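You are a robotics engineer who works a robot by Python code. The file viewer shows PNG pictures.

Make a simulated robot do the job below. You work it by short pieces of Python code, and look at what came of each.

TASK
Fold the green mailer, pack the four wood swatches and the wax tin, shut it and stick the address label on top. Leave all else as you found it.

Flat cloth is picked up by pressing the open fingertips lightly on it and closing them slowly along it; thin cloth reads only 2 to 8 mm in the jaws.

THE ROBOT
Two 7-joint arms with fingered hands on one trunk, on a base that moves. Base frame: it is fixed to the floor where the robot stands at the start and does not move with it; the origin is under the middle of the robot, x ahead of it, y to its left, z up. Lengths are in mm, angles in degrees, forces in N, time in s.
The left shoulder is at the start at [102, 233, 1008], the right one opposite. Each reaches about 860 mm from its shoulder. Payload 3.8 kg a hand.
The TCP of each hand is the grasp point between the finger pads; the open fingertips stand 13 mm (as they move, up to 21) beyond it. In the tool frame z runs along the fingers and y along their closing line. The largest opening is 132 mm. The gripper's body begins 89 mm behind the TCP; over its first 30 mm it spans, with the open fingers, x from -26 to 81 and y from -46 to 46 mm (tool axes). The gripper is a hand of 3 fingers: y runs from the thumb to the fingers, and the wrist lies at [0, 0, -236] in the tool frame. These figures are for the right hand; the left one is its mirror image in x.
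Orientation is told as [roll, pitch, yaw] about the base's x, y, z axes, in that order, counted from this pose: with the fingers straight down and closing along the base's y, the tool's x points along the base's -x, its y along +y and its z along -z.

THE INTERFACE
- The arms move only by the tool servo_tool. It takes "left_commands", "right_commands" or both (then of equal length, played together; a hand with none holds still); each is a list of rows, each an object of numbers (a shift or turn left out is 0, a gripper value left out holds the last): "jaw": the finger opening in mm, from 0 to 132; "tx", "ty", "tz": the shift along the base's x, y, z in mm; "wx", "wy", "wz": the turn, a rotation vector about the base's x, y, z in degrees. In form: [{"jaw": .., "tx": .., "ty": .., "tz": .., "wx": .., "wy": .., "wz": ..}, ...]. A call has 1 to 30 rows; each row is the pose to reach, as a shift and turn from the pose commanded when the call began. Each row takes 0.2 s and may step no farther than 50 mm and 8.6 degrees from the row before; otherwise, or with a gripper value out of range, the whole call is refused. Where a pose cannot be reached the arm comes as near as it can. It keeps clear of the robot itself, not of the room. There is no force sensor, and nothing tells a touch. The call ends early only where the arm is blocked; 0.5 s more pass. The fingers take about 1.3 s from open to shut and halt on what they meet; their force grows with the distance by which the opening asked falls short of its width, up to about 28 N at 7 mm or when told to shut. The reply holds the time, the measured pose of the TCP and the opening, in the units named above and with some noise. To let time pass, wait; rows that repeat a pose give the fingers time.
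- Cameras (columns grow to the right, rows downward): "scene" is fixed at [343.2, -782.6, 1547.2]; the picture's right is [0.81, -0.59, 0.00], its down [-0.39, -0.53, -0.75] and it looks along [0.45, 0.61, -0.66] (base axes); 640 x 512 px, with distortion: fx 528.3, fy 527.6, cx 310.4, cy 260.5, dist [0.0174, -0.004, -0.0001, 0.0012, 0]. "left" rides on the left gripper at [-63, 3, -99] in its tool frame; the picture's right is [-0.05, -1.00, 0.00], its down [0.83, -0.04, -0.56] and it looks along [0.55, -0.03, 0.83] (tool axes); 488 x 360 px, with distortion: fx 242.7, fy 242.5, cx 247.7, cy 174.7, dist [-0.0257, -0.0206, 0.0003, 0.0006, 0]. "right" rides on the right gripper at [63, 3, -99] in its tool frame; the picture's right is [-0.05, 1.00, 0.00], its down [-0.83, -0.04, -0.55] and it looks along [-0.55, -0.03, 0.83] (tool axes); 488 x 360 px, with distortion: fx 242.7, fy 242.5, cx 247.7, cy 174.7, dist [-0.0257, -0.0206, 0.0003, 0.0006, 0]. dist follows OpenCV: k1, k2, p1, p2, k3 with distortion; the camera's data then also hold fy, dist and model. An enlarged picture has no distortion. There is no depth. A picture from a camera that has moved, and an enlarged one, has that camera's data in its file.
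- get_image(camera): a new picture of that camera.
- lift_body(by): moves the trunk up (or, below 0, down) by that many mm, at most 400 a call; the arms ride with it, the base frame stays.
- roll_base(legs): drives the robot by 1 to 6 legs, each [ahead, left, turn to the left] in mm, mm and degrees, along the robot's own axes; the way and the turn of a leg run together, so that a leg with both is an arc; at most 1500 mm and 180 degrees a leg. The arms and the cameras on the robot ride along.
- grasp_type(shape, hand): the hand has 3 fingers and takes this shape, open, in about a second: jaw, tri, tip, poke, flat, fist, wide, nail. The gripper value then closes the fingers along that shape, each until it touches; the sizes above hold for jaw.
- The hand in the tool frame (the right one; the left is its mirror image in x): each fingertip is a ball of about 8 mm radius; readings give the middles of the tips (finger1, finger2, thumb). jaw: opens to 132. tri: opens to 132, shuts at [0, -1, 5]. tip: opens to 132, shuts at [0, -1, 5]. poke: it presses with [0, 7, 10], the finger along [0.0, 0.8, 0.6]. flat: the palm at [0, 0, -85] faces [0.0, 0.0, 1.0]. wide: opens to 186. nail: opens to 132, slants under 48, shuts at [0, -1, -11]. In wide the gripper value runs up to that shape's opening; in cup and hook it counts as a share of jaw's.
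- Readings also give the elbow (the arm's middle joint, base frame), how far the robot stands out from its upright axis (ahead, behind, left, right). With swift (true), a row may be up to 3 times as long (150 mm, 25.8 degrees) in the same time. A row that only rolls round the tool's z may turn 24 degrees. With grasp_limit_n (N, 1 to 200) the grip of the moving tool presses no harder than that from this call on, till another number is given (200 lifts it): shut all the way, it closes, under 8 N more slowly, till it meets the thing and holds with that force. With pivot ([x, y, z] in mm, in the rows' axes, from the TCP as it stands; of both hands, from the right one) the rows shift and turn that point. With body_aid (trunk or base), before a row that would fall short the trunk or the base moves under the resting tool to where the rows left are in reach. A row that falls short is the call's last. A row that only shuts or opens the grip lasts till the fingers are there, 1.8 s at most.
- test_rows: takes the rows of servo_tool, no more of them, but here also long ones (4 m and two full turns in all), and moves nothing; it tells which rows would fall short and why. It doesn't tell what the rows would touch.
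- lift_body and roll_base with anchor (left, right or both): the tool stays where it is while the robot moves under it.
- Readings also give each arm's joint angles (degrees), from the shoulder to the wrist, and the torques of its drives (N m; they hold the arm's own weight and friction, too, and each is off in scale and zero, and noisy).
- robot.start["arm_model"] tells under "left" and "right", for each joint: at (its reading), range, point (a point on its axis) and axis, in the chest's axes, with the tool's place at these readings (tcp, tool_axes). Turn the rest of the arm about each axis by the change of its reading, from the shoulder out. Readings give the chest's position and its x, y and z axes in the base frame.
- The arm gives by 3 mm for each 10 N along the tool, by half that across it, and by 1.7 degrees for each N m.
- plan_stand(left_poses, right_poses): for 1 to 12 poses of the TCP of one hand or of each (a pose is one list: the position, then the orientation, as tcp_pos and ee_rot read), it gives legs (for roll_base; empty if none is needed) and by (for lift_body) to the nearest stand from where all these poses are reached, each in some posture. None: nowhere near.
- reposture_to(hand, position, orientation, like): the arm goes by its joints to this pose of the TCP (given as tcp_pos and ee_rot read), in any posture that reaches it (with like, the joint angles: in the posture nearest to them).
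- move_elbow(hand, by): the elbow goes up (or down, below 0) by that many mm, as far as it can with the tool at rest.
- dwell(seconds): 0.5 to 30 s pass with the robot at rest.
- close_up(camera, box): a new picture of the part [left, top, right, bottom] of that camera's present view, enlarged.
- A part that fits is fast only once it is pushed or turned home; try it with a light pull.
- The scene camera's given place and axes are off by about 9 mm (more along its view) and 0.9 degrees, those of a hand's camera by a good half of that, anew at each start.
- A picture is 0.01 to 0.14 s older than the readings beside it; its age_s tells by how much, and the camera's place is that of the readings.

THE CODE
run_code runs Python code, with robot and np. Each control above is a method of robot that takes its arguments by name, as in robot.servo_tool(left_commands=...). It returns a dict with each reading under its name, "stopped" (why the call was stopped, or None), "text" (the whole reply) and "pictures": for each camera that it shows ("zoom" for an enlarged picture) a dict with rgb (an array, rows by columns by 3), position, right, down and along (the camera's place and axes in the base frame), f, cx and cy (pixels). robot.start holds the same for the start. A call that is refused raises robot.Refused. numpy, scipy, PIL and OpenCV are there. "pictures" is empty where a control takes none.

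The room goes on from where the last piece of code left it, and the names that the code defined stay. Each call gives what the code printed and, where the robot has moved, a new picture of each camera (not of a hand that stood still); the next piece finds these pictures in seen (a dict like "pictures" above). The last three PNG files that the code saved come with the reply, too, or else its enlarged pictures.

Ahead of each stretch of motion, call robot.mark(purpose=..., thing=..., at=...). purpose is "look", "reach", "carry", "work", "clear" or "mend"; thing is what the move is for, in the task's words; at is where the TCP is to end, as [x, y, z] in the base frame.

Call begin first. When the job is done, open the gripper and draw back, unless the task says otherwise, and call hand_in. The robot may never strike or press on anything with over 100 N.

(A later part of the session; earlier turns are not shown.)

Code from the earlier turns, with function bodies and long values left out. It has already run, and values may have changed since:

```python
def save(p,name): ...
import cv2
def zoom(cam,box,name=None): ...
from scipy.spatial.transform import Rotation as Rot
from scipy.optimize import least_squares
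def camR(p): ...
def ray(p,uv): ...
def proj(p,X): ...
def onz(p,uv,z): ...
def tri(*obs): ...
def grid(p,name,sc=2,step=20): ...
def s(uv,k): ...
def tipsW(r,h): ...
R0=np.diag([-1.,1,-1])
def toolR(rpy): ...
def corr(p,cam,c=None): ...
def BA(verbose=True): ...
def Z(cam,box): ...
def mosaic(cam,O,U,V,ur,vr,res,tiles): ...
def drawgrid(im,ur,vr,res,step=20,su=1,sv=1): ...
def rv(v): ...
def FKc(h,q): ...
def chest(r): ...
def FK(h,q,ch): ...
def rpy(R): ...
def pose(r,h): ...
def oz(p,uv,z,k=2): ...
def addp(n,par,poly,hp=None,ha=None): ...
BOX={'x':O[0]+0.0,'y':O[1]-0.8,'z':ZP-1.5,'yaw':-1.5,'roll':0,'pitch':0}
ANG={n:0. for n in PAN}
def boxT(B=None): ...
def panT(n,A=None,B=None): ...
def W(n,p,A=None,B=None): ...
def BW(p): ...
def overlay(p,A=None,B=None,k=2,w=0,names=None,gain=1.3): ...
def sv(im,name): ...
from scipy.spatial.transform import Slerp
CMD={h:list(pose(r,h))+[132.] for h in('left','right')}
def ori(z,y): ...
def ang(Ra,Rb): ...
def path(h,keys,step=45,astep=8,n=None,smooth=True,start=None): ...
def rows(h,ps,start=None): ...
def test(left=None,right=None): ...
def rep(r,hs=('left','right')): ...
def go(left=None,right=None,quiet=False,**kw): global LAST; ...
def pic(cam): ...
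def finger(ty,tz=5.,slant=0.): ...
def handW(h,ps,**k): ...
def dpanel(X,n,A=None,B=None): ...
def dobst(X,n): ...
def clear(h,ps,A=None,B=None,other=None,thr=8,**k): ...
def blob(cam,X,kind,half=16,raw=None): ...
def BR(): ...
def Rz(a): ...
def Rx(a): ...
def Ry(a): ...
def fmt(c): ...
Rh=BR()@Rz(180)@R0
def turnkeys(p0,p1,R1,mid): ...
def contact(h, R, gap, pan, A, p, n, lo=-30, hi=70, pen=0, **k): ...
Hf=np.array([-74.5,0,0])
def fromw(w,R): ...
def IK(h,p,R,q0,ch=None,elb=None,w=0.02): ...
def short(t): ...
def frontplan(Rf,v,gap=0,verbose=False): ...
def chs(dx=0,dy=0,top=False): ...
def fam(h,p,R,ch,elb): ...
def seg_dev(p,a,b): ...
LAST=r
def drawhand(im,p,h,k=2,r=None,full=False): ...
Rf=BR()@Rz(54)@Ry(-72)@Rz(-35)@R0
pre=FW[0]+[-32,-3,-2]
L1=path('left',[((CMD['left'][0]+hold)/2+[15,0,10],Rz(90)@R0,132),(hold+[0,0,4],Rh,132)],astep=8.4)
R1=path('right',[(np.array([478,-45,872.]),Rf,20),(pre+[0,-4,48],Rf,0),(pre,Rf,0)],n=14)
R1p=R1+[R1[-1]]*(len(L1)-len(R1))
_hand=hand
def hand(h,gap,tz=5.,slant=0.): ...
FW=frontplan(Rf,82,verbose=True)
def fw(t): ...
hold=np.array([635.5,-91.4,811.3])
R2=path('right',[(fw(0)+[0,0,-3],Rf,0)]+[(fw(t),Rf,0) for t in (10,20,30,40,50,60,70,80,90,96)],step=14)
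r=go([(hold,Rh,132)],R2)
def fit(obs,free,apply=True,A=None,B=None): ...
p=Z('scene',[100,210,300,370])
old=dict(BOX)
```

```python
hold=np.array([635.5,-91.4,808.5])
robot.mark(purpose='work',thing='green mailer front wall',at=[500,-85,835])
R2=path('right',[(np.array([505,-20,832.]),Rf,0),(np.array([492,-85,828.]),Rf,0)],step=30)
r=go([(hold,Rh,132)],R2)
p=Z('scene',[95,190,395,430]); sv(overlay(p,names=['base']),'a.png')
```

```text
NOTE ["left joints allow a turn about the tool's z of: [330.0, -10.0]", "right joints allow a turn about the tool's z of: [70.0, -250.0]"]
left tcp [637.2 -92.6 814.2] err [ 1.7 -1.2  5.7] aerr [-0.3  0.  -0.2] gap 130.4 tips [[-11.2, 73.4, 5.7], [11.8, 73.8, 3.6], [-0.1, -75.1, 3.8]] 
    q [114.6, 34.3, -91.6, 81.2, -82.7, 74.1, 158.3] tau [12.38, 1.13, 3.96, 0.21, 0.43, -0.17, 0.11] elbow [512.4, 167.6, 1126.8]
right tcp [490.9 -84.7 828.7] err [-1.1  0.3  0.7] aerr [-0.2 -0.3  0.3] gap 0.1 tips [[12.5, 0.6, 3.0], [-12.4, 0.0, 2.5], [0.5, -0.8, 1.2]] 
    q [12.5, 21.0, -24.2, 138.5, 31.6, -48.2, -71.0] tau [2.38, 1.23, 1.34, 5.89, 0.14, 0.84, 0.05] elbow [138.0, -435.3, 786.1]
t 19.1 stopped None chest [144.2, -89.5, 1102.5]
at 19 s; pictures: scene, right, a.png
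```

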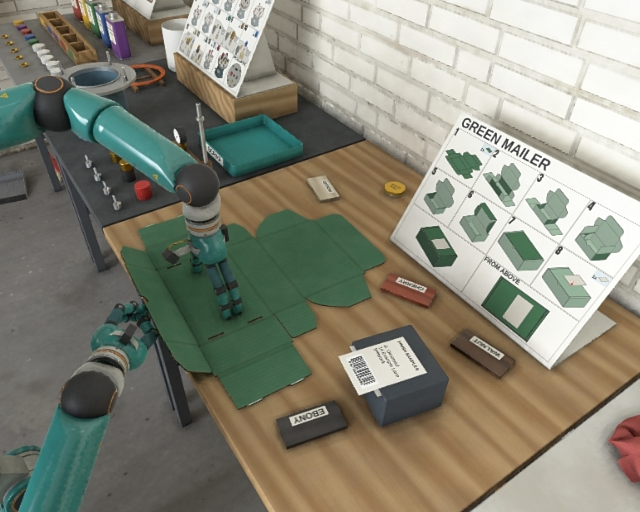

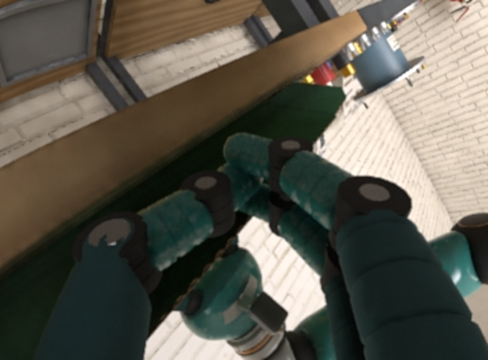

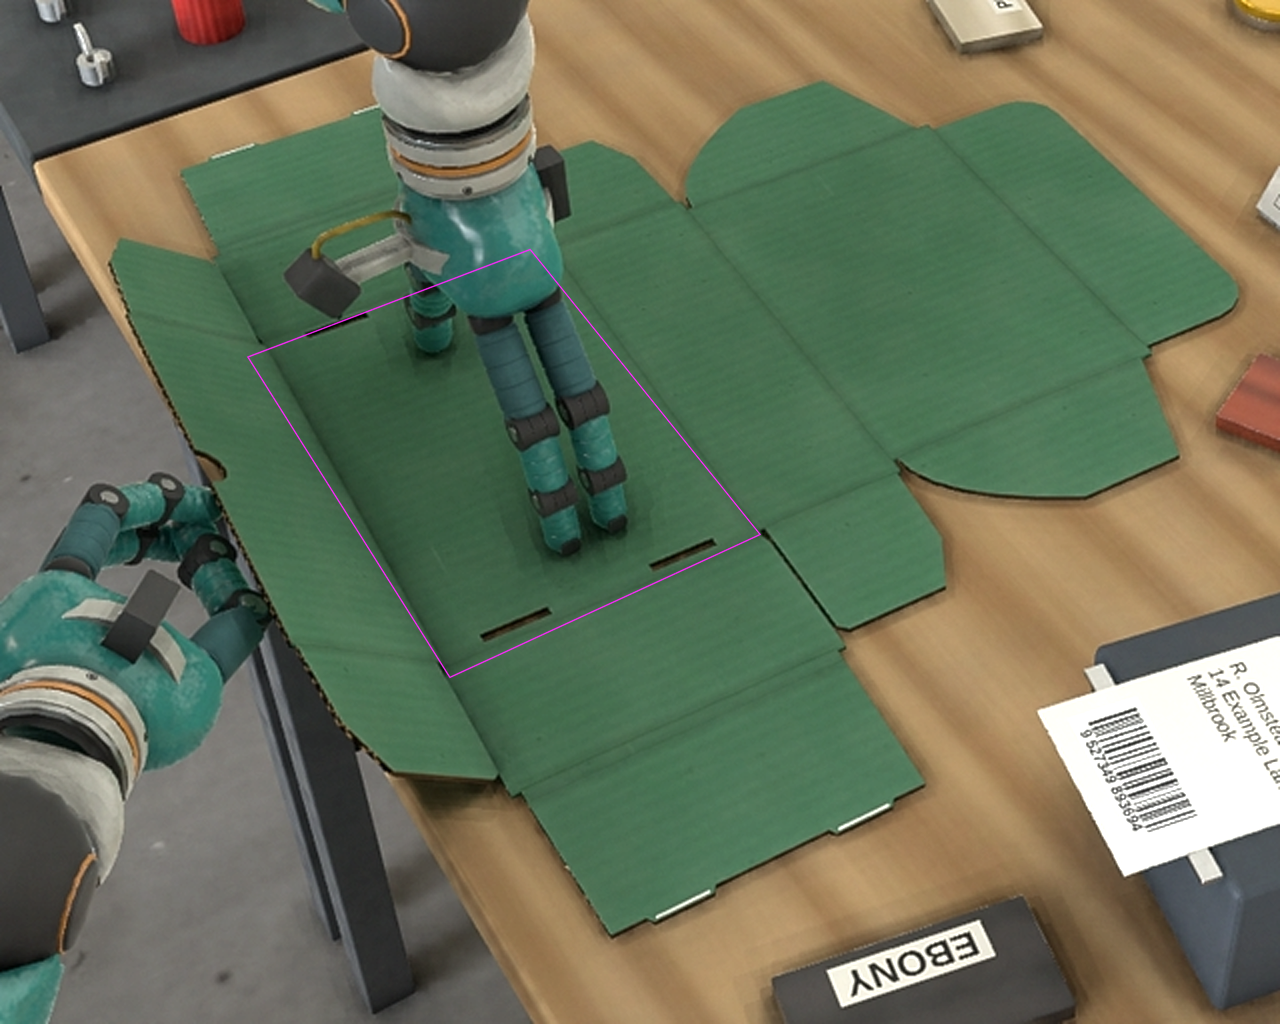

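```python
ANG['front']=50
fit([('base',(-39.5,-108.8,1.5),p,s((516,624),2)),('base',(39.5,-108.8,1.5),p,s((683,554),2)),('base',(-39.5,108.8,1.5),p,s((337,324),2)),
     ('innerL',(-39.5,267.8,2),p,s((233,151),2)),('innerR',(-39.5,-267.8,2),p,s((683,904),2)),('innerR',(39.5,-267.8,2),p,s((864,817),2)),
     ('dustR',(264,-168,1.5),p,s((1180,457),2)),('dustL',(264,168,1.5),p,s((822,82),2)),
     ('earFR',(-130,-182,1.5),p,s((388,773),2)),('earFL',(-130,182,1.5),p,s((120,239),2)),('front',(-148,10.5,1.5),p,s((195,452),2)),('front',(-148,-10.5,1.5),p,s((216,484),2))],['x','y','yaw','front','earFR','earFL'])
def cur(h): 
    a,b=pose(LAST,h); return (a,b,CMD[h][2])
print(fmt(clear('right',cur('right'),thr=20)))
sv(overlay(p),'a.png'); sv(overlay(pic('right')),'b.png')
```

```text
{'x': 636.5, 'y': -88.7, 'yaw': -6.2, 'front': 38.8, 'earFR': -0.7, 'earFL': -0.1} res mm [0.4 0.5 1.  0.2 0.3 0.4 0.9 1.7 1.9 0.2 0.4 2.1]
front/f2.1:0
at 21 s; pictures: a.png, b.png
```

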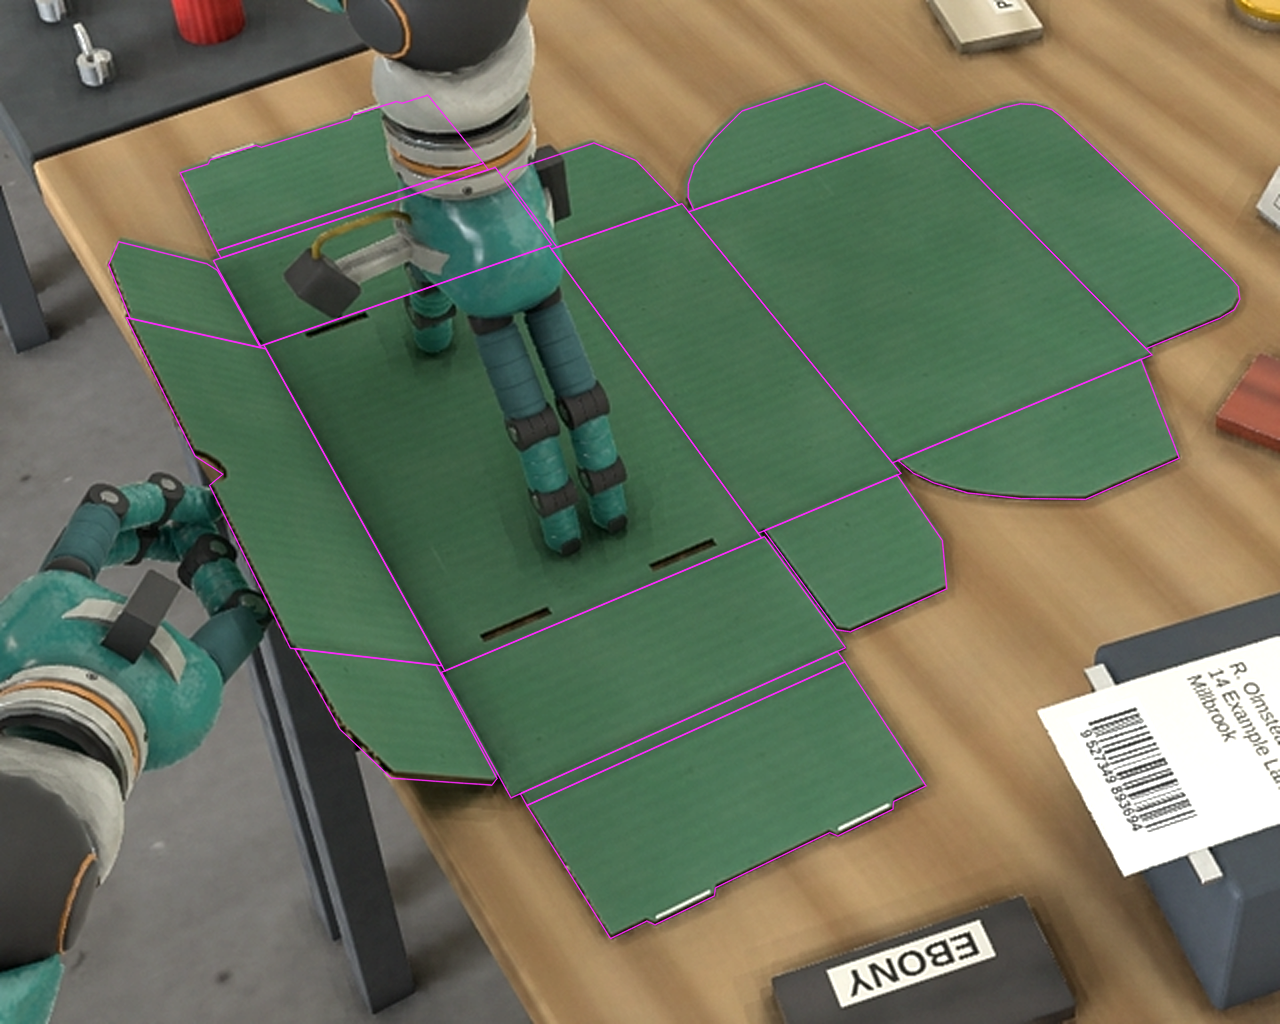

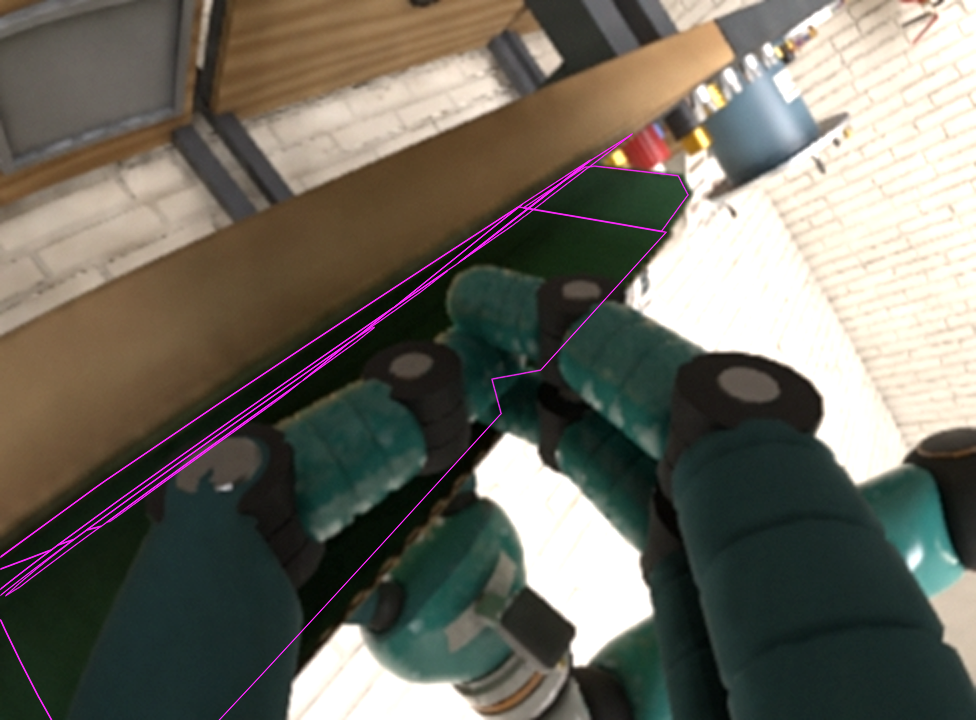

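```python
ANG.update(earFR=0,earFL=0)
holdp=cur('left')
def wallpose(R,th,v,r_,gap=0):
    A=dict(ANG,front=th); t=np.radians(th); d=np.array([-np.cos(t),0,np.sin(t)]); n=np.array([-np.sin(t),0,-np.cos(t)])
    p,nm=contact('right',R,gap,'front',A,BW(Hf+r_*d+[0,v,0])-R@np.array([-12,0.5,2.5]),BR()@n); return p,nm,A
for az,pit,rl in ((54,72,-35),(35,66,-30),(25,62,-20),(35,66,0),(20,66,-60)):
    R=BR()@Rz(az)@Ry(-pit)@Rz(rl)@R0; print(az,pit,rl)
    for th in (60,90,120,135):
        p_,nm,A=wallpose(R,th,0,58); wr=p_-236*R[:,2]
        print('   ',th,p_,nm,fmt(clear('right',(p_,R,0),A,other=holdp,thr=10)),'|',fmt([c for c in clear('left',holdp,A,thr=15) if c[0]=='front']),round(np.linalg.norm(wr-[190,-325,1110])))
```

```text
54 72 -35
    60 [516.5 -76.4 837.3] f2tip front/f2tip:-0 |  279
    90 [544.5 -79.4 850.1] f2tip front/f2tip:-0 |  288
    120 [574.6 -82.7 847. ] f2tip front/f2tip:-0 other:cam/f2.7:19 |  311
    135 [586.  -83.9 841.9] f1tip front/f1tip:-0 other:cam/f2.8:18 | front/f1.6:6 322
35 66 -30
    60 [516.5 -74.9 837.4] f2tip front/f2tip:-0 |  267
    90 [544.5 -78.  850.2] f2tip front/f2tip:-0 |  273
    120 [574.6 -81.2 847.2] f2tip front/f2tip:-0 other:cam/f2.7:20 |  293
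    135 [585.3 -82.4 842.8] f1tip front/f1tip:-0 other:cam/f2.8:17 | front/f1.6:6 302
25 62 -20
    60 [516.7 -75.6 837.2] f2tip front/f2tip:-0 |  276
    90 [544.7 -78.7 850. ] f2tip front/f2tip:-0 |  281
    120 [574.8 -81.9 846.9] f2tip front/f2tip:-0 other:cam/f2.6:23 |  299
    135 [584.7 -83.  843.2] f1tip front/f1tip:-0 other:cam/f2.8:20 | front/f1.6:6 306
35 66 0
    60 [519.  -80.5 836.2] f2tip front/f2tip:-0 |  266
    90 [547.  -83.6 849. ] f2tip front/f2tip:-0 |  273
    120 [573.2 -86.4 848.2] f1tip front/f1tip:-0 other:cam/f2.4:27 |  289
    135 [583.5 -87.5 845.8] f1tip front/f1tip:-0 other:cam/f2.5:27 | front/f1.6:6 297
20 66 -60
    60 [517.8 -68.  841.3] f2tip front/f2tip:-0 |  294
    90 [545.8 -71.  854. ] f2tip front/f2tip:-0 |  297
    120 [575.9 -74.3 851. ] f2tip front/f2tip:-0 other:cam/f2.7:10 |  312
    135 [589.  -75.7 844.1] thtip front/thtip:-0 other:cam/f2.9:7 | front/f1.6:6 322
at 21 s; pictures: none, as the robot has not moved
```

```python
ks=[]
for th in (45,55,65,75,85,95,105,115,125,135):
    p_,nm,A=wallpose(Rf,th,-8,np.interp(th,[45,70,100,135],[58,58,60,66])); ks.append((p_,Rf,0))
R2=path('right',ks,step=14)
hold=np.array([635.5,-91.4,806.5])
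print(short(test(None,R2)))
robot.mark(purpose='work',thing='green mailer front wall',at=ks[-1][0].tolist())
r=go([(hold,Rh,132)],R2)
pA=Z('scene',[95,190,395,430])
R3=path('right',[(ks[6][0]+[-6,0,2],Rf,0),(ks[3][0]+[-8,0,0],Rf,0),(ks[0][0]+[-15,0,0],Rf,0)],step=25)
r=go(None,R3)
p=Z('scene',[95,190,395,430]); sv(overlay(pA,dict(ANG,front=135)),'a.png'); sv(overlay(p,names=['base']),'b.png')
```

```text
every row is in reach
NOTE ["left joints allow a turn about the tool's z of: [330.0, -10.0]", "right joints allow a turn about the tool's z of: [90.0, -260.0]"]
left tcp [638.  -93.1 815.1] err [ 2.5 -1.7  8.6] aerr [-0.1 -0.5 -0. ] gap 132.2 tips [[-11.3, 75.6, 5.4], [11.8, 74.1, 5.0], [-0.1, -75.1, 3.8]] 
    q [114.8, 34.1, -91.7, 81.4, -83.2, 73.9, 158.9] tau [11.24, 0.71, 2.24, 1.49, 0.83, 0.31, 0.09] elbow [511.7, 167.6, 1127.1]
right tcp [588.9 -92.8 849.3] err [-1.8  0.4  1.7] aerr [-0.2  0.  -0.2] gap 0.1 tips [[11.9, 2.0, 4.2], [-12.1, 1.6, 3.8], [-0.8, -0.8, 2.1]] 
    q [29.1, 22.6, -17.7, 126.7, 40.7, -51.2, -68.6] tau [6.68, 2.54, 4.2, 2.75, -0.87, 0.76, -0.07] elbow [238.1, -430.5, 790.8]
t 25.3 stopped None chest [143.2, -89.9, 1100.8]
NOTE ["right joints allow a turn about the tool's z of: [70.0, -250.0]"]
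right tcp [491.7 -84.2 827.5] err [ 1.  -0.3  1.2] aerr [-0. -0.  0.] gap 0.1 tips [[11.3, 1.1, 4.2], [-12.2, 1.4, 3.8], [-0.8, -0.8, 2.1]] 
    q [12.5, 20.7, -24.5, 138.2, 31.2, -48.0, -71.0] tau [3.23, 1.46, 1.24, 5.42, 0.26, 0.91, -0.02] elbow [135.6, -431.6, 784.8]
t 27.0 stopped None chest [144.4, -90.4, 1102.5]
at 27 s; pictures: scene, a.png, b.png
```

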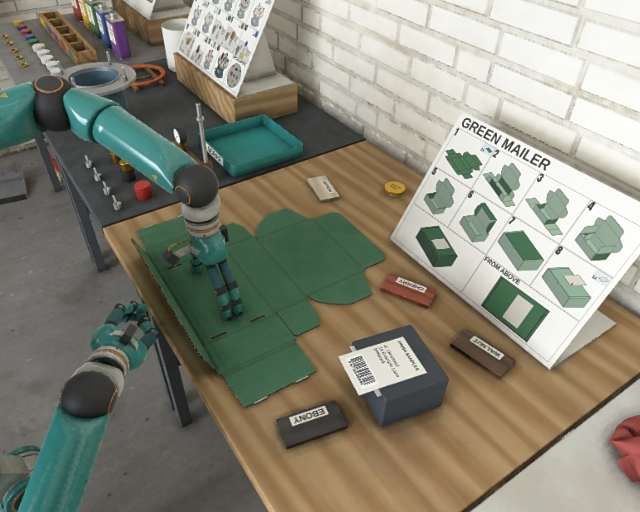

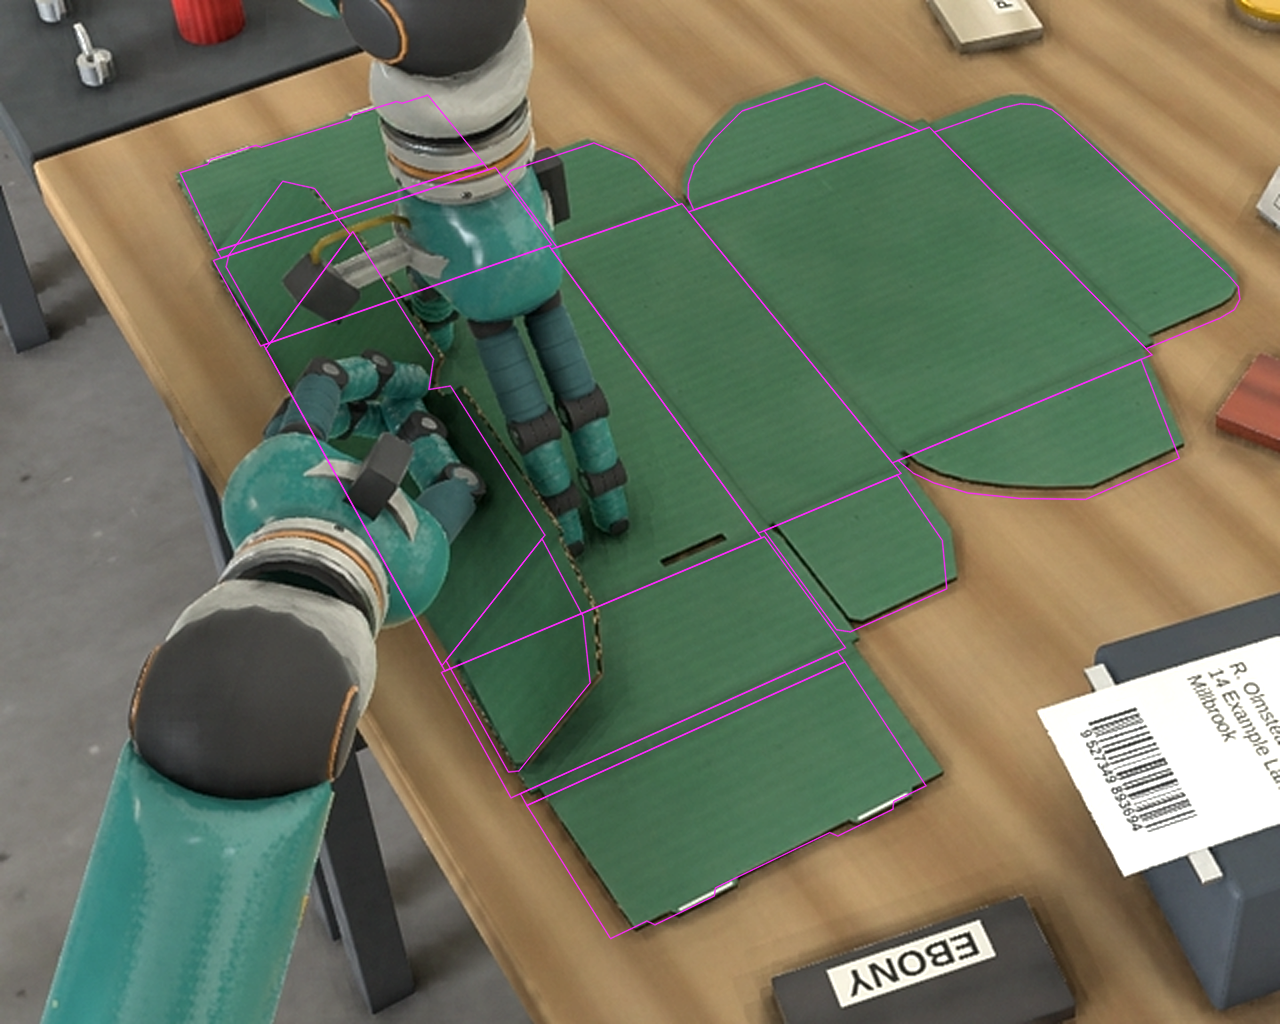

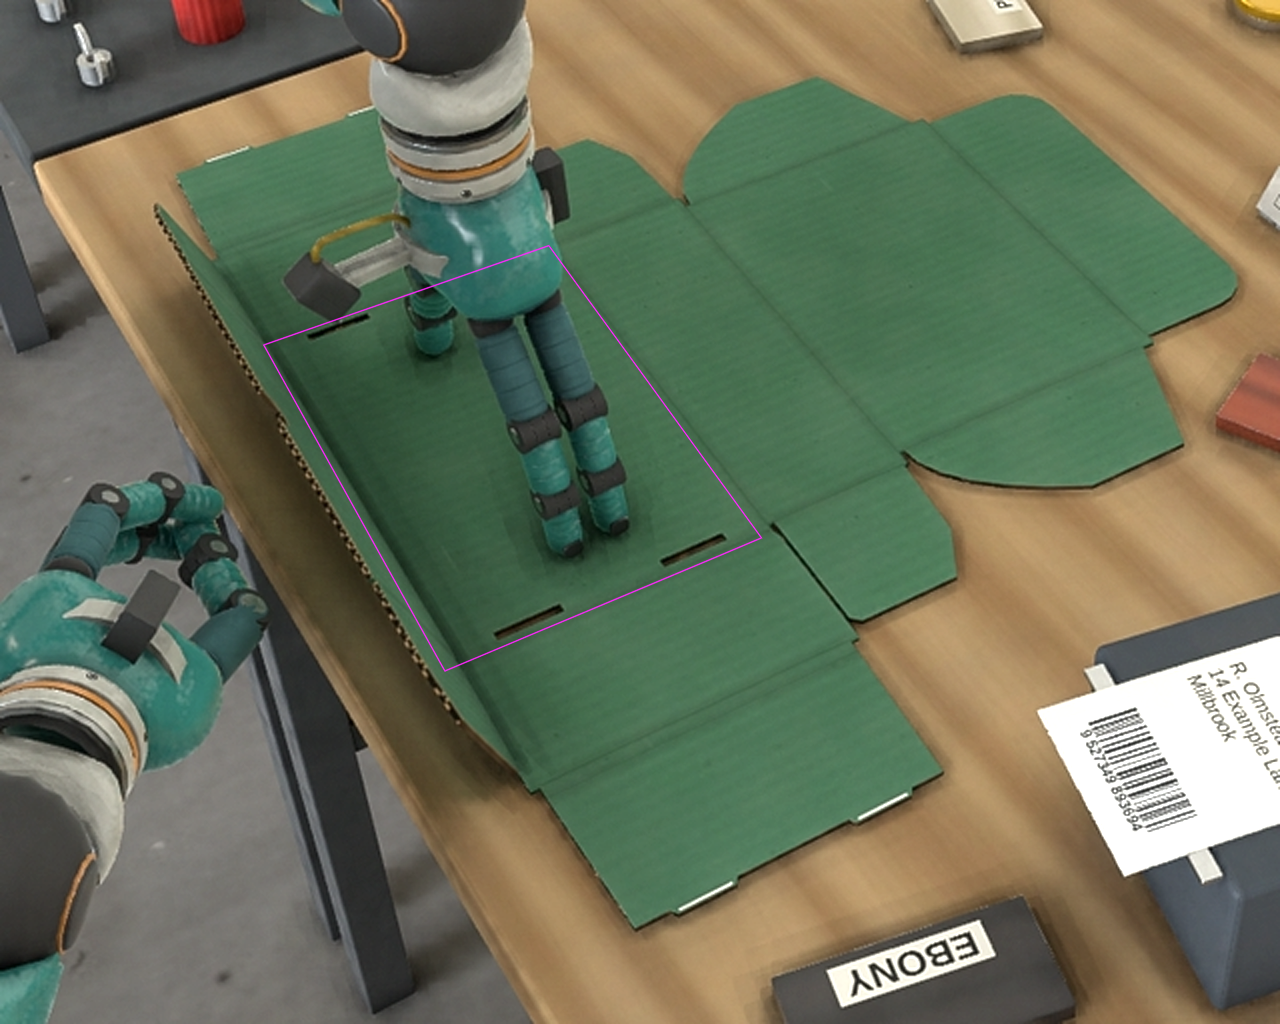

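```python
ANG['front']=70
fit([('base',(-39.5,-108.8,1.5),p,s((529,622),2)),('base',(39.5,-108.8,1.5),p,s((693,550),2)),('base',(-39.5,108.8,1.5),p,s((338,326),2)),
     ('innerL',(-39.5,267.8,2),p,s((228,154),2)),('innerR',(-39.5,-267.8,2),p,s((706,896),2)),('innerR',(39.5,-267.8,2),p,s((883,807),2)),
     ('dustR',(264,-168,1.5),p,s((1184,444),2)),('dustL',(264,168,1.5),p,s((819,78),2)),
     ('earFR',(-130,-182,0),p,s((460,720),2)),('earFL',(-130,182,0),p,s((158,205),2)),('front',[(-148,100,0),(-148,-100,0)],p,s((350,542),2)),('front',[(-148,100,0),(-148,-100,0)],p,s((230,345),2))],['x','y','yaw','front'])
fit([('earFR',(-130,-182,0),pA,s((600,678),2)),('front',[(-148,100,0),(-148,-100,0)],pA,s((520,470),2))],['front'],apply=False,A=dict(ANG,front=130))
sv(overlay(p),'a.png')
```

```text
{'x': 639.3, 'y': -89.7, 'yaw': -4.9, 'front': 68.3} res mm [0.3 0.3 1.  0.1 0.5 0.4 0.3 1.  1.2 1.  1.  0.8]
{'front': 134.1} res mm [2.2 2.2]
at 27 s; pictures: a.png
```

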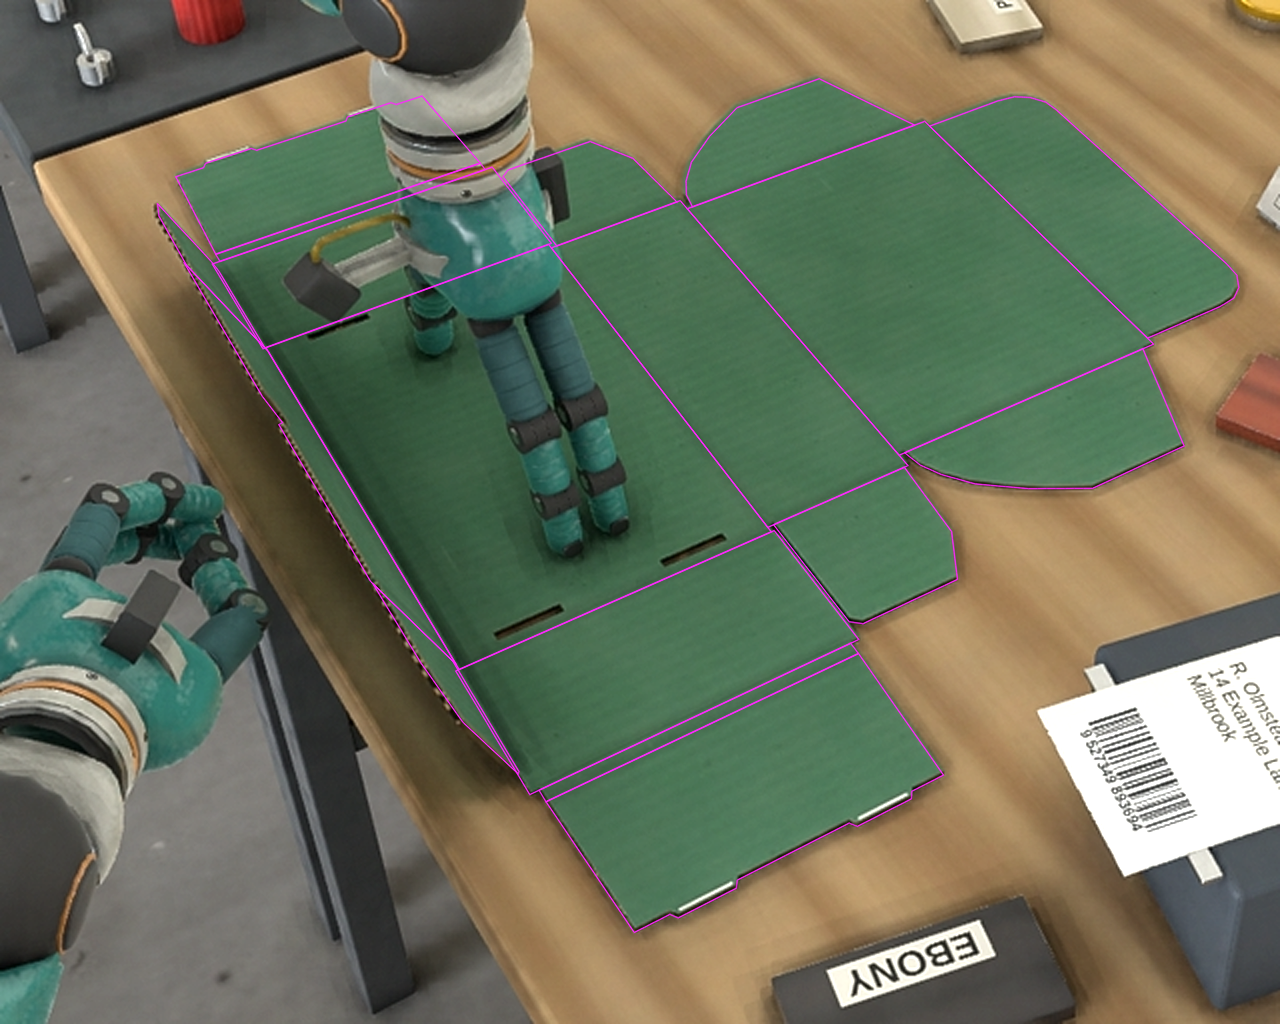

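```python
Rh=BR()@Rz(180)@R0
hold2=BW([44,0,0]); hold2[2]=807.5
hp=(hold2+[0,0,7.5],Rh,132)
def wallpose2(R,th,v,r_,tip):
    A=dict(ANG,front=th); t=np.radians(th); d=np.array([-np.cos(t),0,np.sin(t)]); n=np.array([-np.sin(t),0,-np.cos(t)])
    p,nm=contact('right',R,0,'front',A,BW(Hf+r_*d+[0,v,0])-R@np.array([tip,0.5,2.5]),BR()@n); return p,nm,A
for az,pit,rl in ((50,60,-35),(40,55,-60),(30,55,-80),(30,60,-90),(50,55,-70)):
    R=BR()@Rz(az)@Ry(-pit)@Rz(rl)@R0; print(az,pit,rl)
    for th in (75,110,140,160,174):
        p_,nm,A=wallpose2(R,th,-5,56,0); wr=p_-236*R[:,2]
        print('   ',th,p_,nm,fmt(clear('right',(p_,R,0),A,other=hp,thr=6)),'|',fmt([c for c in clear('left',hp,A,thr=15) if c[0]=='front']),round(np.linalg.norm(wr-[190,-325,1110])))
```

```text
50 60 -35
    75 [529.6 -87.3 850.8] f2tip front/f2tip:-0 |  258
    110 [568.4 -90.6 859.7] f2tip front/f2tip:-0 |  283
    140 [599.  -93.3 846.3] f1tip front/f1tip:-0 other:cam/f2.7:28 |  314
    160 [610.6 -94.3 835.2] f1tip front/f1tip:-0 other:cam/f2.7:28 |  329
    174 [617.  -94.8 825.2] f1tip base/f1tip:5 front/f1tip:-0 |  339
40 55 -60
    75 [529.2 -86.9 850.9] f2tip front/f2tip:-0 |  253
    110 [566.1 -90.1 860.4] f2tip front/f2tip:-0 |  275
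    140 [598.  -92.8 847.2] f2tip front/f2tip:-0 other:cam/f2.7:17 |  305
    160 [611.6 -94.  831.5] f1tip front/f1tip:-0 other:cam/f2.8:20 |  323
    174 [617.  -94.4 821.3] f1tip base/f1tip:4 front/f1tip:-0 other:cam/f2.10:24 |  332
30 55 -80
    75 [531.8 -86.7 851.6] f2tip front/f2tip:-0 |  260
    110 [567.2 -89.7 859.9] f2tip front/f2tip:-0 |  278
    140 [597.  -92.3 847.9] f2tip front/f2tip:-0 other:cam/f2.7:18 |  304
    160 [611.4 -93.5 831. ] f2tip front/f2tip:-0 other:cam/f2.9:21 |  322
    174 [617.  -94.  818.2] f1tip base/f1tip:5 front/f1tip:-0 other:cam/f2.10:26 |  332
30 60 -90
    75 [533.1 -86.8 851.8] f2tip front/f2tip:-0 |  260
    110 [567.  -89.7 859.6] f2tip front/f2tip:-0 |  277
    140 [596.6 -92.2 848.1] f2tip front/f2tip:-0 other:cam/f2.7:24 |  302
    160 [610.8 -93.5 832.1] f2tip front/f2tip:-0 other:cam/f1.8:27 |  320
    174 [616.9 -94.  818. ] thtip base/th.7:4 front/thtip:-0 |  331
50 55 -70
    75 [529.  -87.1 850.7] f2tip front/f2tip:-0 |  258
    110 [565.4 -90.2 860.7] f2tip front/f2tip:-0 |  282
    140 [597.2 -93.  848.3] f2tip front/f2tip:-0 other:cam/f2.7:15 |  314
    160 [612.  -94.2 831. ] thtip front/thtip:-0 other:cam/f2.9:20 |  333
    174 [617.4 -94.7 819.7] f1tip base/f1tip:4 front/f1tip:-0 other:cam/f2.10:25 |  343
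at 27 s; pictures: none, as the robot has not moved
```

```python
Re=BR()@Rz(45)@Ry(-58)@Rz(-65)@R0
sl=Slerp([0,1],Rot.from_matrix([Rf,Re]))
def fwp(th,v=-5):
    R=sl(np.clip((th-65)/70,0,1)).as_matrix(); p_,nm,A=wallpose2(R,th,v,np.interp(th,[65,110,174],[56,58,58]),0); return (p_,R,0)
c=cur('left')[0]
L1=[(np.array([c[0],c[1],819]),Rh,132),((c+hold2)/2*[1,1,0]+[0,0,823],Rh,132),(hold2*[1,1,0]+[0,0,819],Rh,132),(hold2,Rh,132)]
R1=path('right',[fwp(62)],n=4)
R2=path('right',[fwp(t) for t in range(70,151,10)],step=15,start=R1[-1])
R3=path('right',[fwp(t) for t in (162,172)],n=2,start=R2[-1])
print(short(test(L1+[L1[-1]]*(len(R2)+2),R1+R2+R3)))
robot.mark(purpose='work',thing='green mailer front wall',at=R3[-1][0].tolist())
r=go(L1,R1+R2)
for ps in R3:
    e=pose(r,'right')[0]-CMD['right'][0]
    if np.linalg.norm(e)>6: print('stiff, stop',e); break
    r=go(None,[ps])
pA=Z('scene',[95,190,395,430]); sv(overlay(pA,dict(ANG,front=172)),'a.png')
```

```text
every row is in reach
NOTE ["left joints allow a turn about the tool's z of: [310.0, -30.0]", "right joints allow a turn about the tool's z of: [20.0, -300.0]"]
left tcp [685.6 -94.6 813.9] err [ 2.4 -1.2  6.4] aerr [-0.1 -0.4 -0.1] gap 131.7 tips [[-12.0, 76.5, 3.9], [12.8, 75.2, 4.7], [0.5, -77.7, 2.6]] 
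    q [113.7, 28.8, -90.5, 65.4, -81.3, 76.1, 144.6] tau [12.98, 2.22, 3.26, 0.33, 0.42, 0.12, 0.03] elbow [512.7, 144.5, 1116.4]
right tcp [602.5 -92.7 846.7] err [-5.1  1.1  6.3] aerr [ 0.3 -0.2 -0.1] gap 0.1 tips [[12.5, 3.1, 5.4], [-11.8, 2.5, 4.9], [-0.1, -0.4, 1.4]] 
    q [32.1, -0.3, -12.3, 128.9, 15.9, -79.7, -37.8] tau [5.12, 0.12, 2.2, 0.71, -1.53, 0.21, 0.07] elbow [237.6, -306.0, 778.3]
t 31.9 stopped None chest [142.6, -90.0, 1102.1]
stiff, stop [-5.1  1.1  6.3]
at 32 s; pictures: scene, right, left, a.png
```

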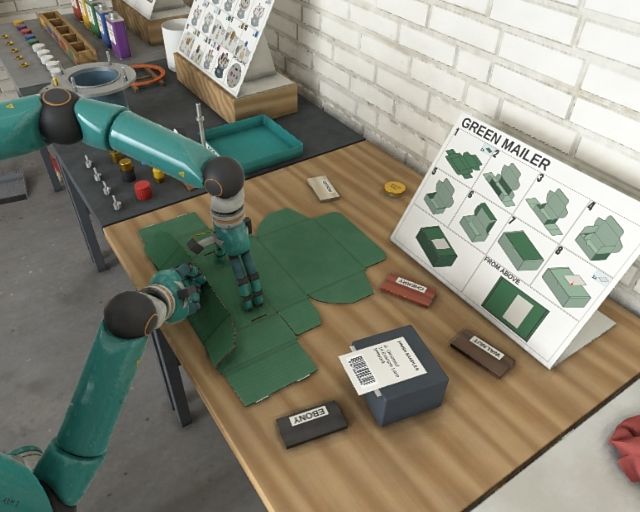

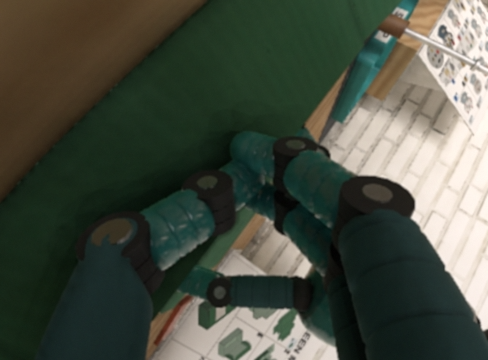

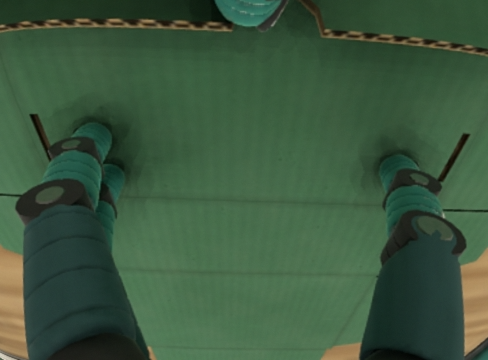

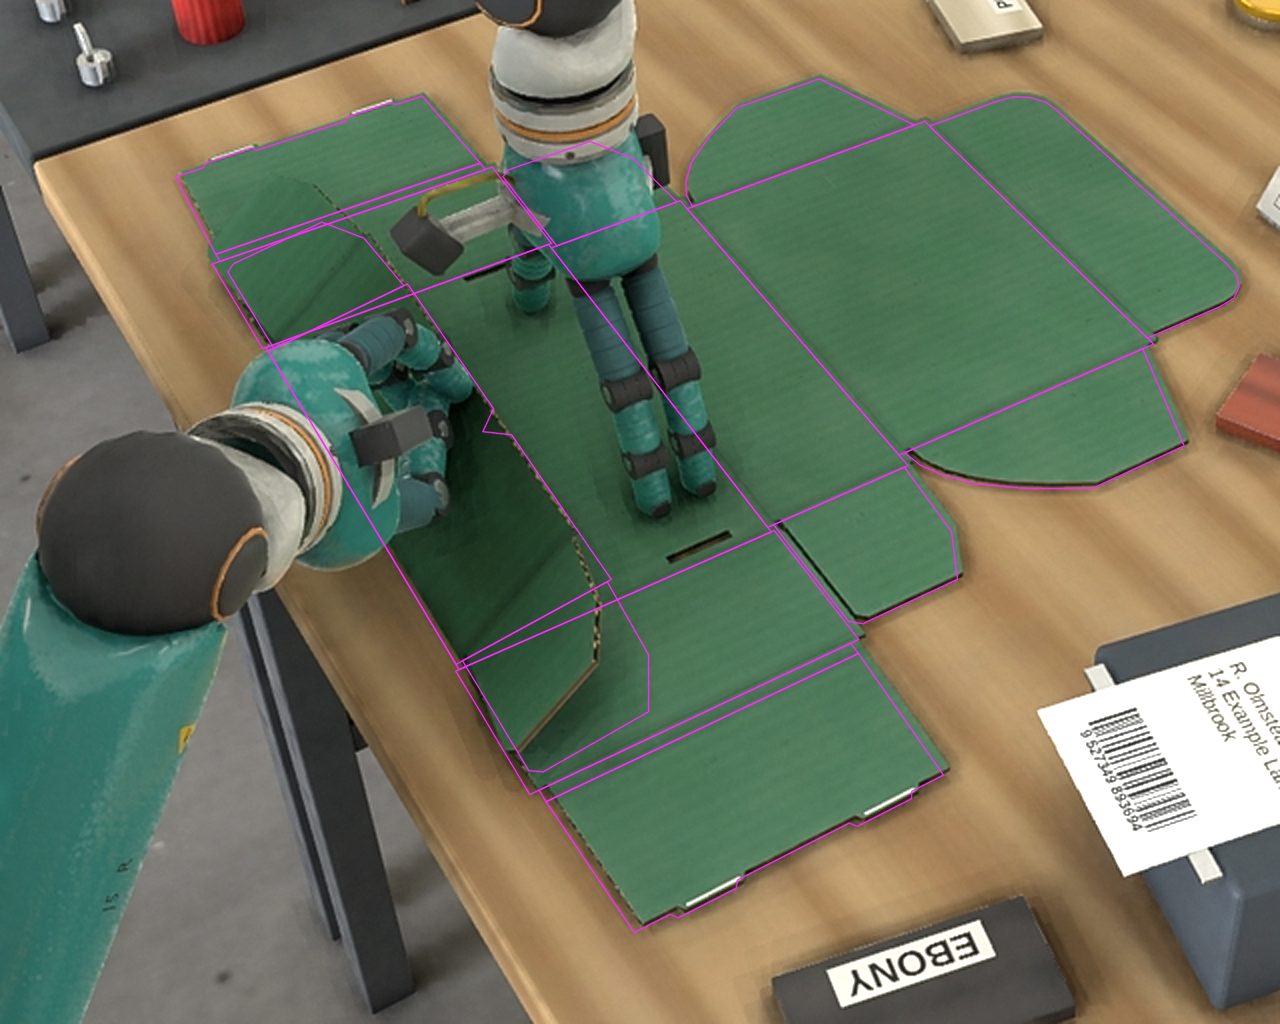

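```python
fit([('base',(39.5,-108.8,1.5),pA,s((699,547),2)),('innerL',(-39.5,267.8,2),pA,s((232,153),2)),('innerL',(39.5,267.8,2),pA,s((372,107),2)),('innerR',(-39.5,-267.8,2),pA,s((713,892),2)),('innerR',(39.5,-267.8,2),pA,s((889,802),2)),
     ('dustR',(264,-168,1.5),pA,s((1188,441),2))],['x','y','yaw'])
fit([('earFR',(-130,-182,0),pA,s((597,662),2)),('front',[(-148,100,0),(-148,-100,0)],pA,s((520,450),2)),('front',[(-148,100,0),(-148,-100,0)],pA,s((395,265),2))],['front','earFR'],apply=False,A=dict(ANG,front=130))
r=go(None,[fwp(138)]); 
r=robot.dwell(seconds=3); LAST=r; rep(r)
r=go(None,path('right',[fwp(115),fwp(90),fwp(70),fwp(55)],step=25))
p=Z('scene',[95,190,395,430]); sv(overlay(p),'a.png')
```

```text
{'x': 641.9, 'y': -89.8, 'yaw': -4.8} res mm [0.2 0.2 0.3 0.3 0.1 0.6]
{'front': 143.6, 'earFR': -15.4} res mm [0.1 0.7 0.6]
NOTE ["right joints allow a turn about the tool's z of: [20.0, -300.0]"]
right tcp [598.7 -93.5 850.6] err [-1.1 -0.4  0.3] aerr [ 0.1 -0.  -0.3] gap 0.1 tips [[12.6, 1.4, 5.5], [-11.4, 2.0, 5.6], [-0.5, -2.2, 2.5]] 
    q [32.3, -0.6, -12.7, 130.3, 15.0, -81.4, -37.0] tau [7.0, -1.54, 0.46, 3.44, -0.32, 0.37, 0.04] elbow [241.3, -304.9, 779.4]
t 32.6 stopped None chest [143.6, -89.3, 1100.8]
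left tcp [686.4 -95.8 813.9] err [ 3.2 -2.4  6.4] aerr [-0.2 -0.3 -0.1] gap 131.8 tips [[-12.4, 73.0, 5.3], [12.5, 74.3, 5.4], [-0.3, -75.1, 4.5]] 
    q [113.8, 28.9, -90.4, 65.6, -81.2, 76.2, 144.7] tau [12.33, 1.82, 2.55, -0.65, -0.03, -0.11, 0.02] elbow [516.2, 141.8, 1114.6]
right tcp [598.6 -93.5 850.7] err [-1.2 -0.4  0.4] aerr [ 0.1 -0.  -0.3] gap 0.1 tips [[12.6, 1.4, 5.5], [-11.4, 2.0, 5.6], [-0.5, -2.2, 2.5]] 
    q [32.3, -0.6, -12.7, 130.2, 15.0, -81.4, -37.0] tau [6.38, -1.14, 0.52, 3.61, -0.29, 0.34, 0.01] elbow [241.3, -304.9, 779.4]
t 35.6 stopped None chest [143.4, -89.4, 1100.8]
NOTE ["right joints allow a turn about the tool's z of: [70.0, -250.0]"]
right tcp [516.2 -87.6 835.1] err [-0.7 -0.9 -0.1] aerr [ 0.2 -0.2 -0.4] gap 0.1 tips [[12.6, 1.4, 5.5], [-11.4, 2.0, 5.6], [0.2, -2.7, 3.0]] 
    q [16.9, 21.0, -22.2, 136.0, 33.6, -49.2, -69.7] tau [4.34, 1.6, 1.57, 5.52, 0.23, 0.82, 0.04] elbow [163.7, -430.9, 783.4]
t 37.3 stopped None chest [143.7, -89.4, 1100.6]
at 37 s; pictures: scene, right, a.png
```

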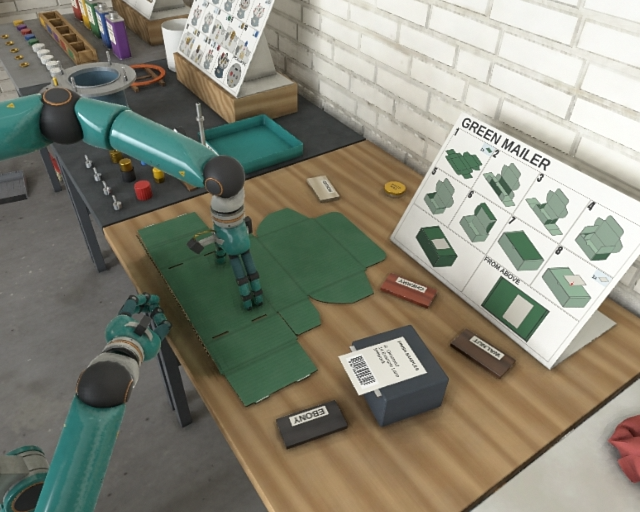

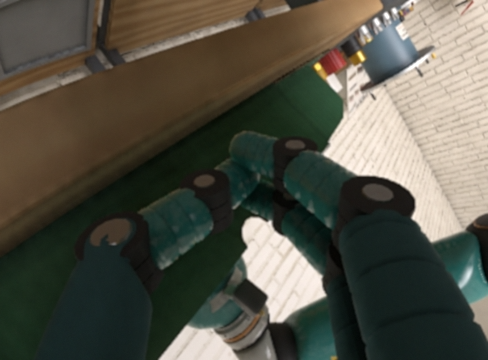

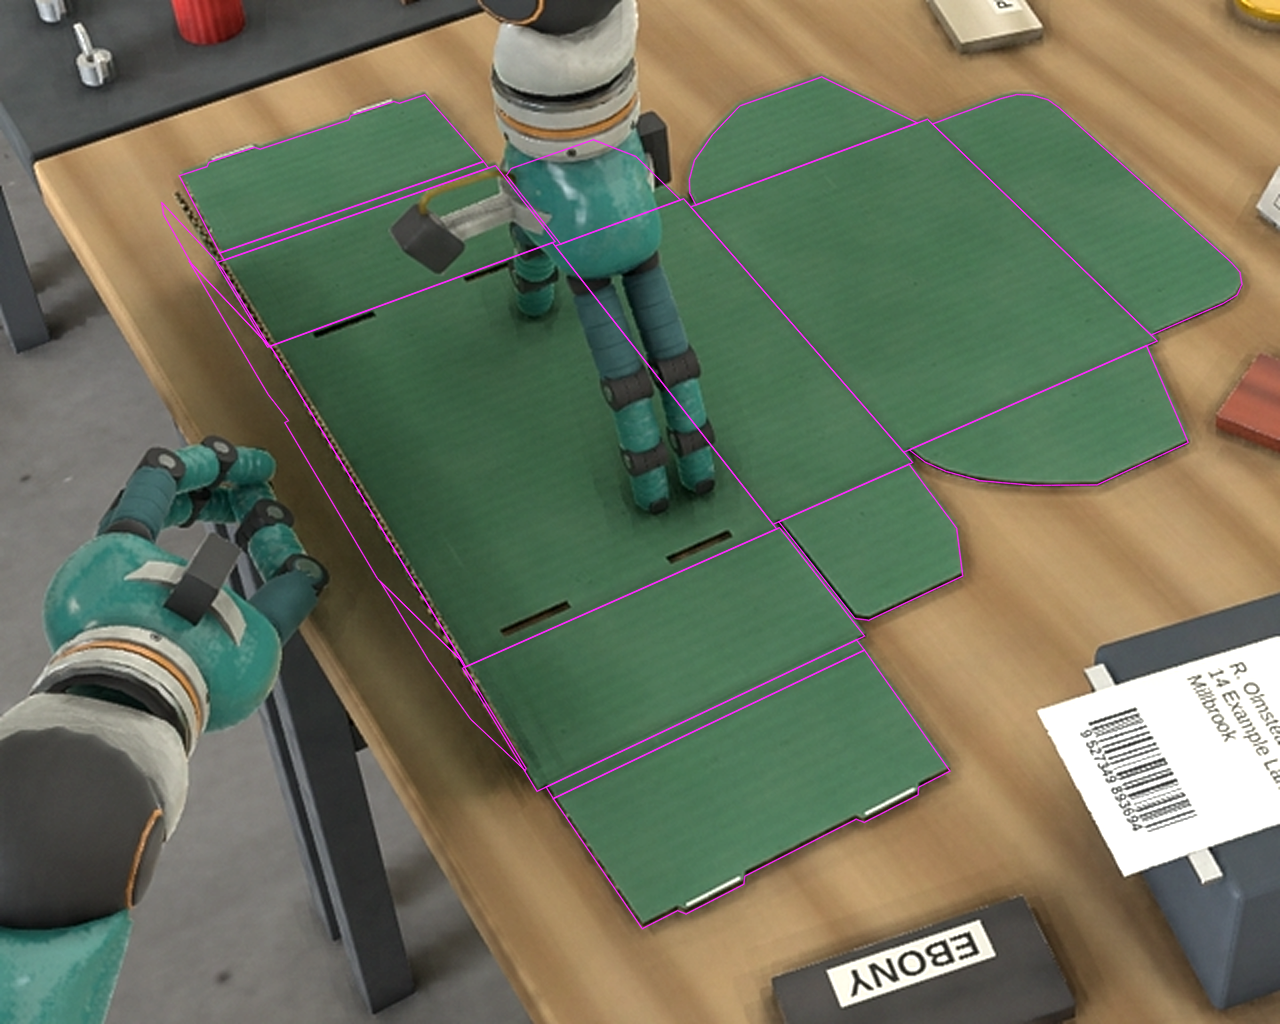

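```python
fit([('earFL',(-130,182,0),p,s((178,194),2)),('front',[(-148,100,0),(-148,-100,0)],p,s((395,550),2)),('front',[(-148,100,0),(-148,-100,0)],p,s((262,335),2))],['front'])
sv(overlay(Z('scene',[185,325,285,405])),'a.png')
sv(cv2.resize(pA['rgb'][270:410,200:340],None,fx=6,fy=6,interpolation=cv2.INTER_CUBIC),'b.png')
sv(overlay(pic('right')),'c.png')
```

```text
{'front': 77.0} res mm [1.  0.3 0.5]
at 41 s; pictures: a.png, b.png, c.png
```

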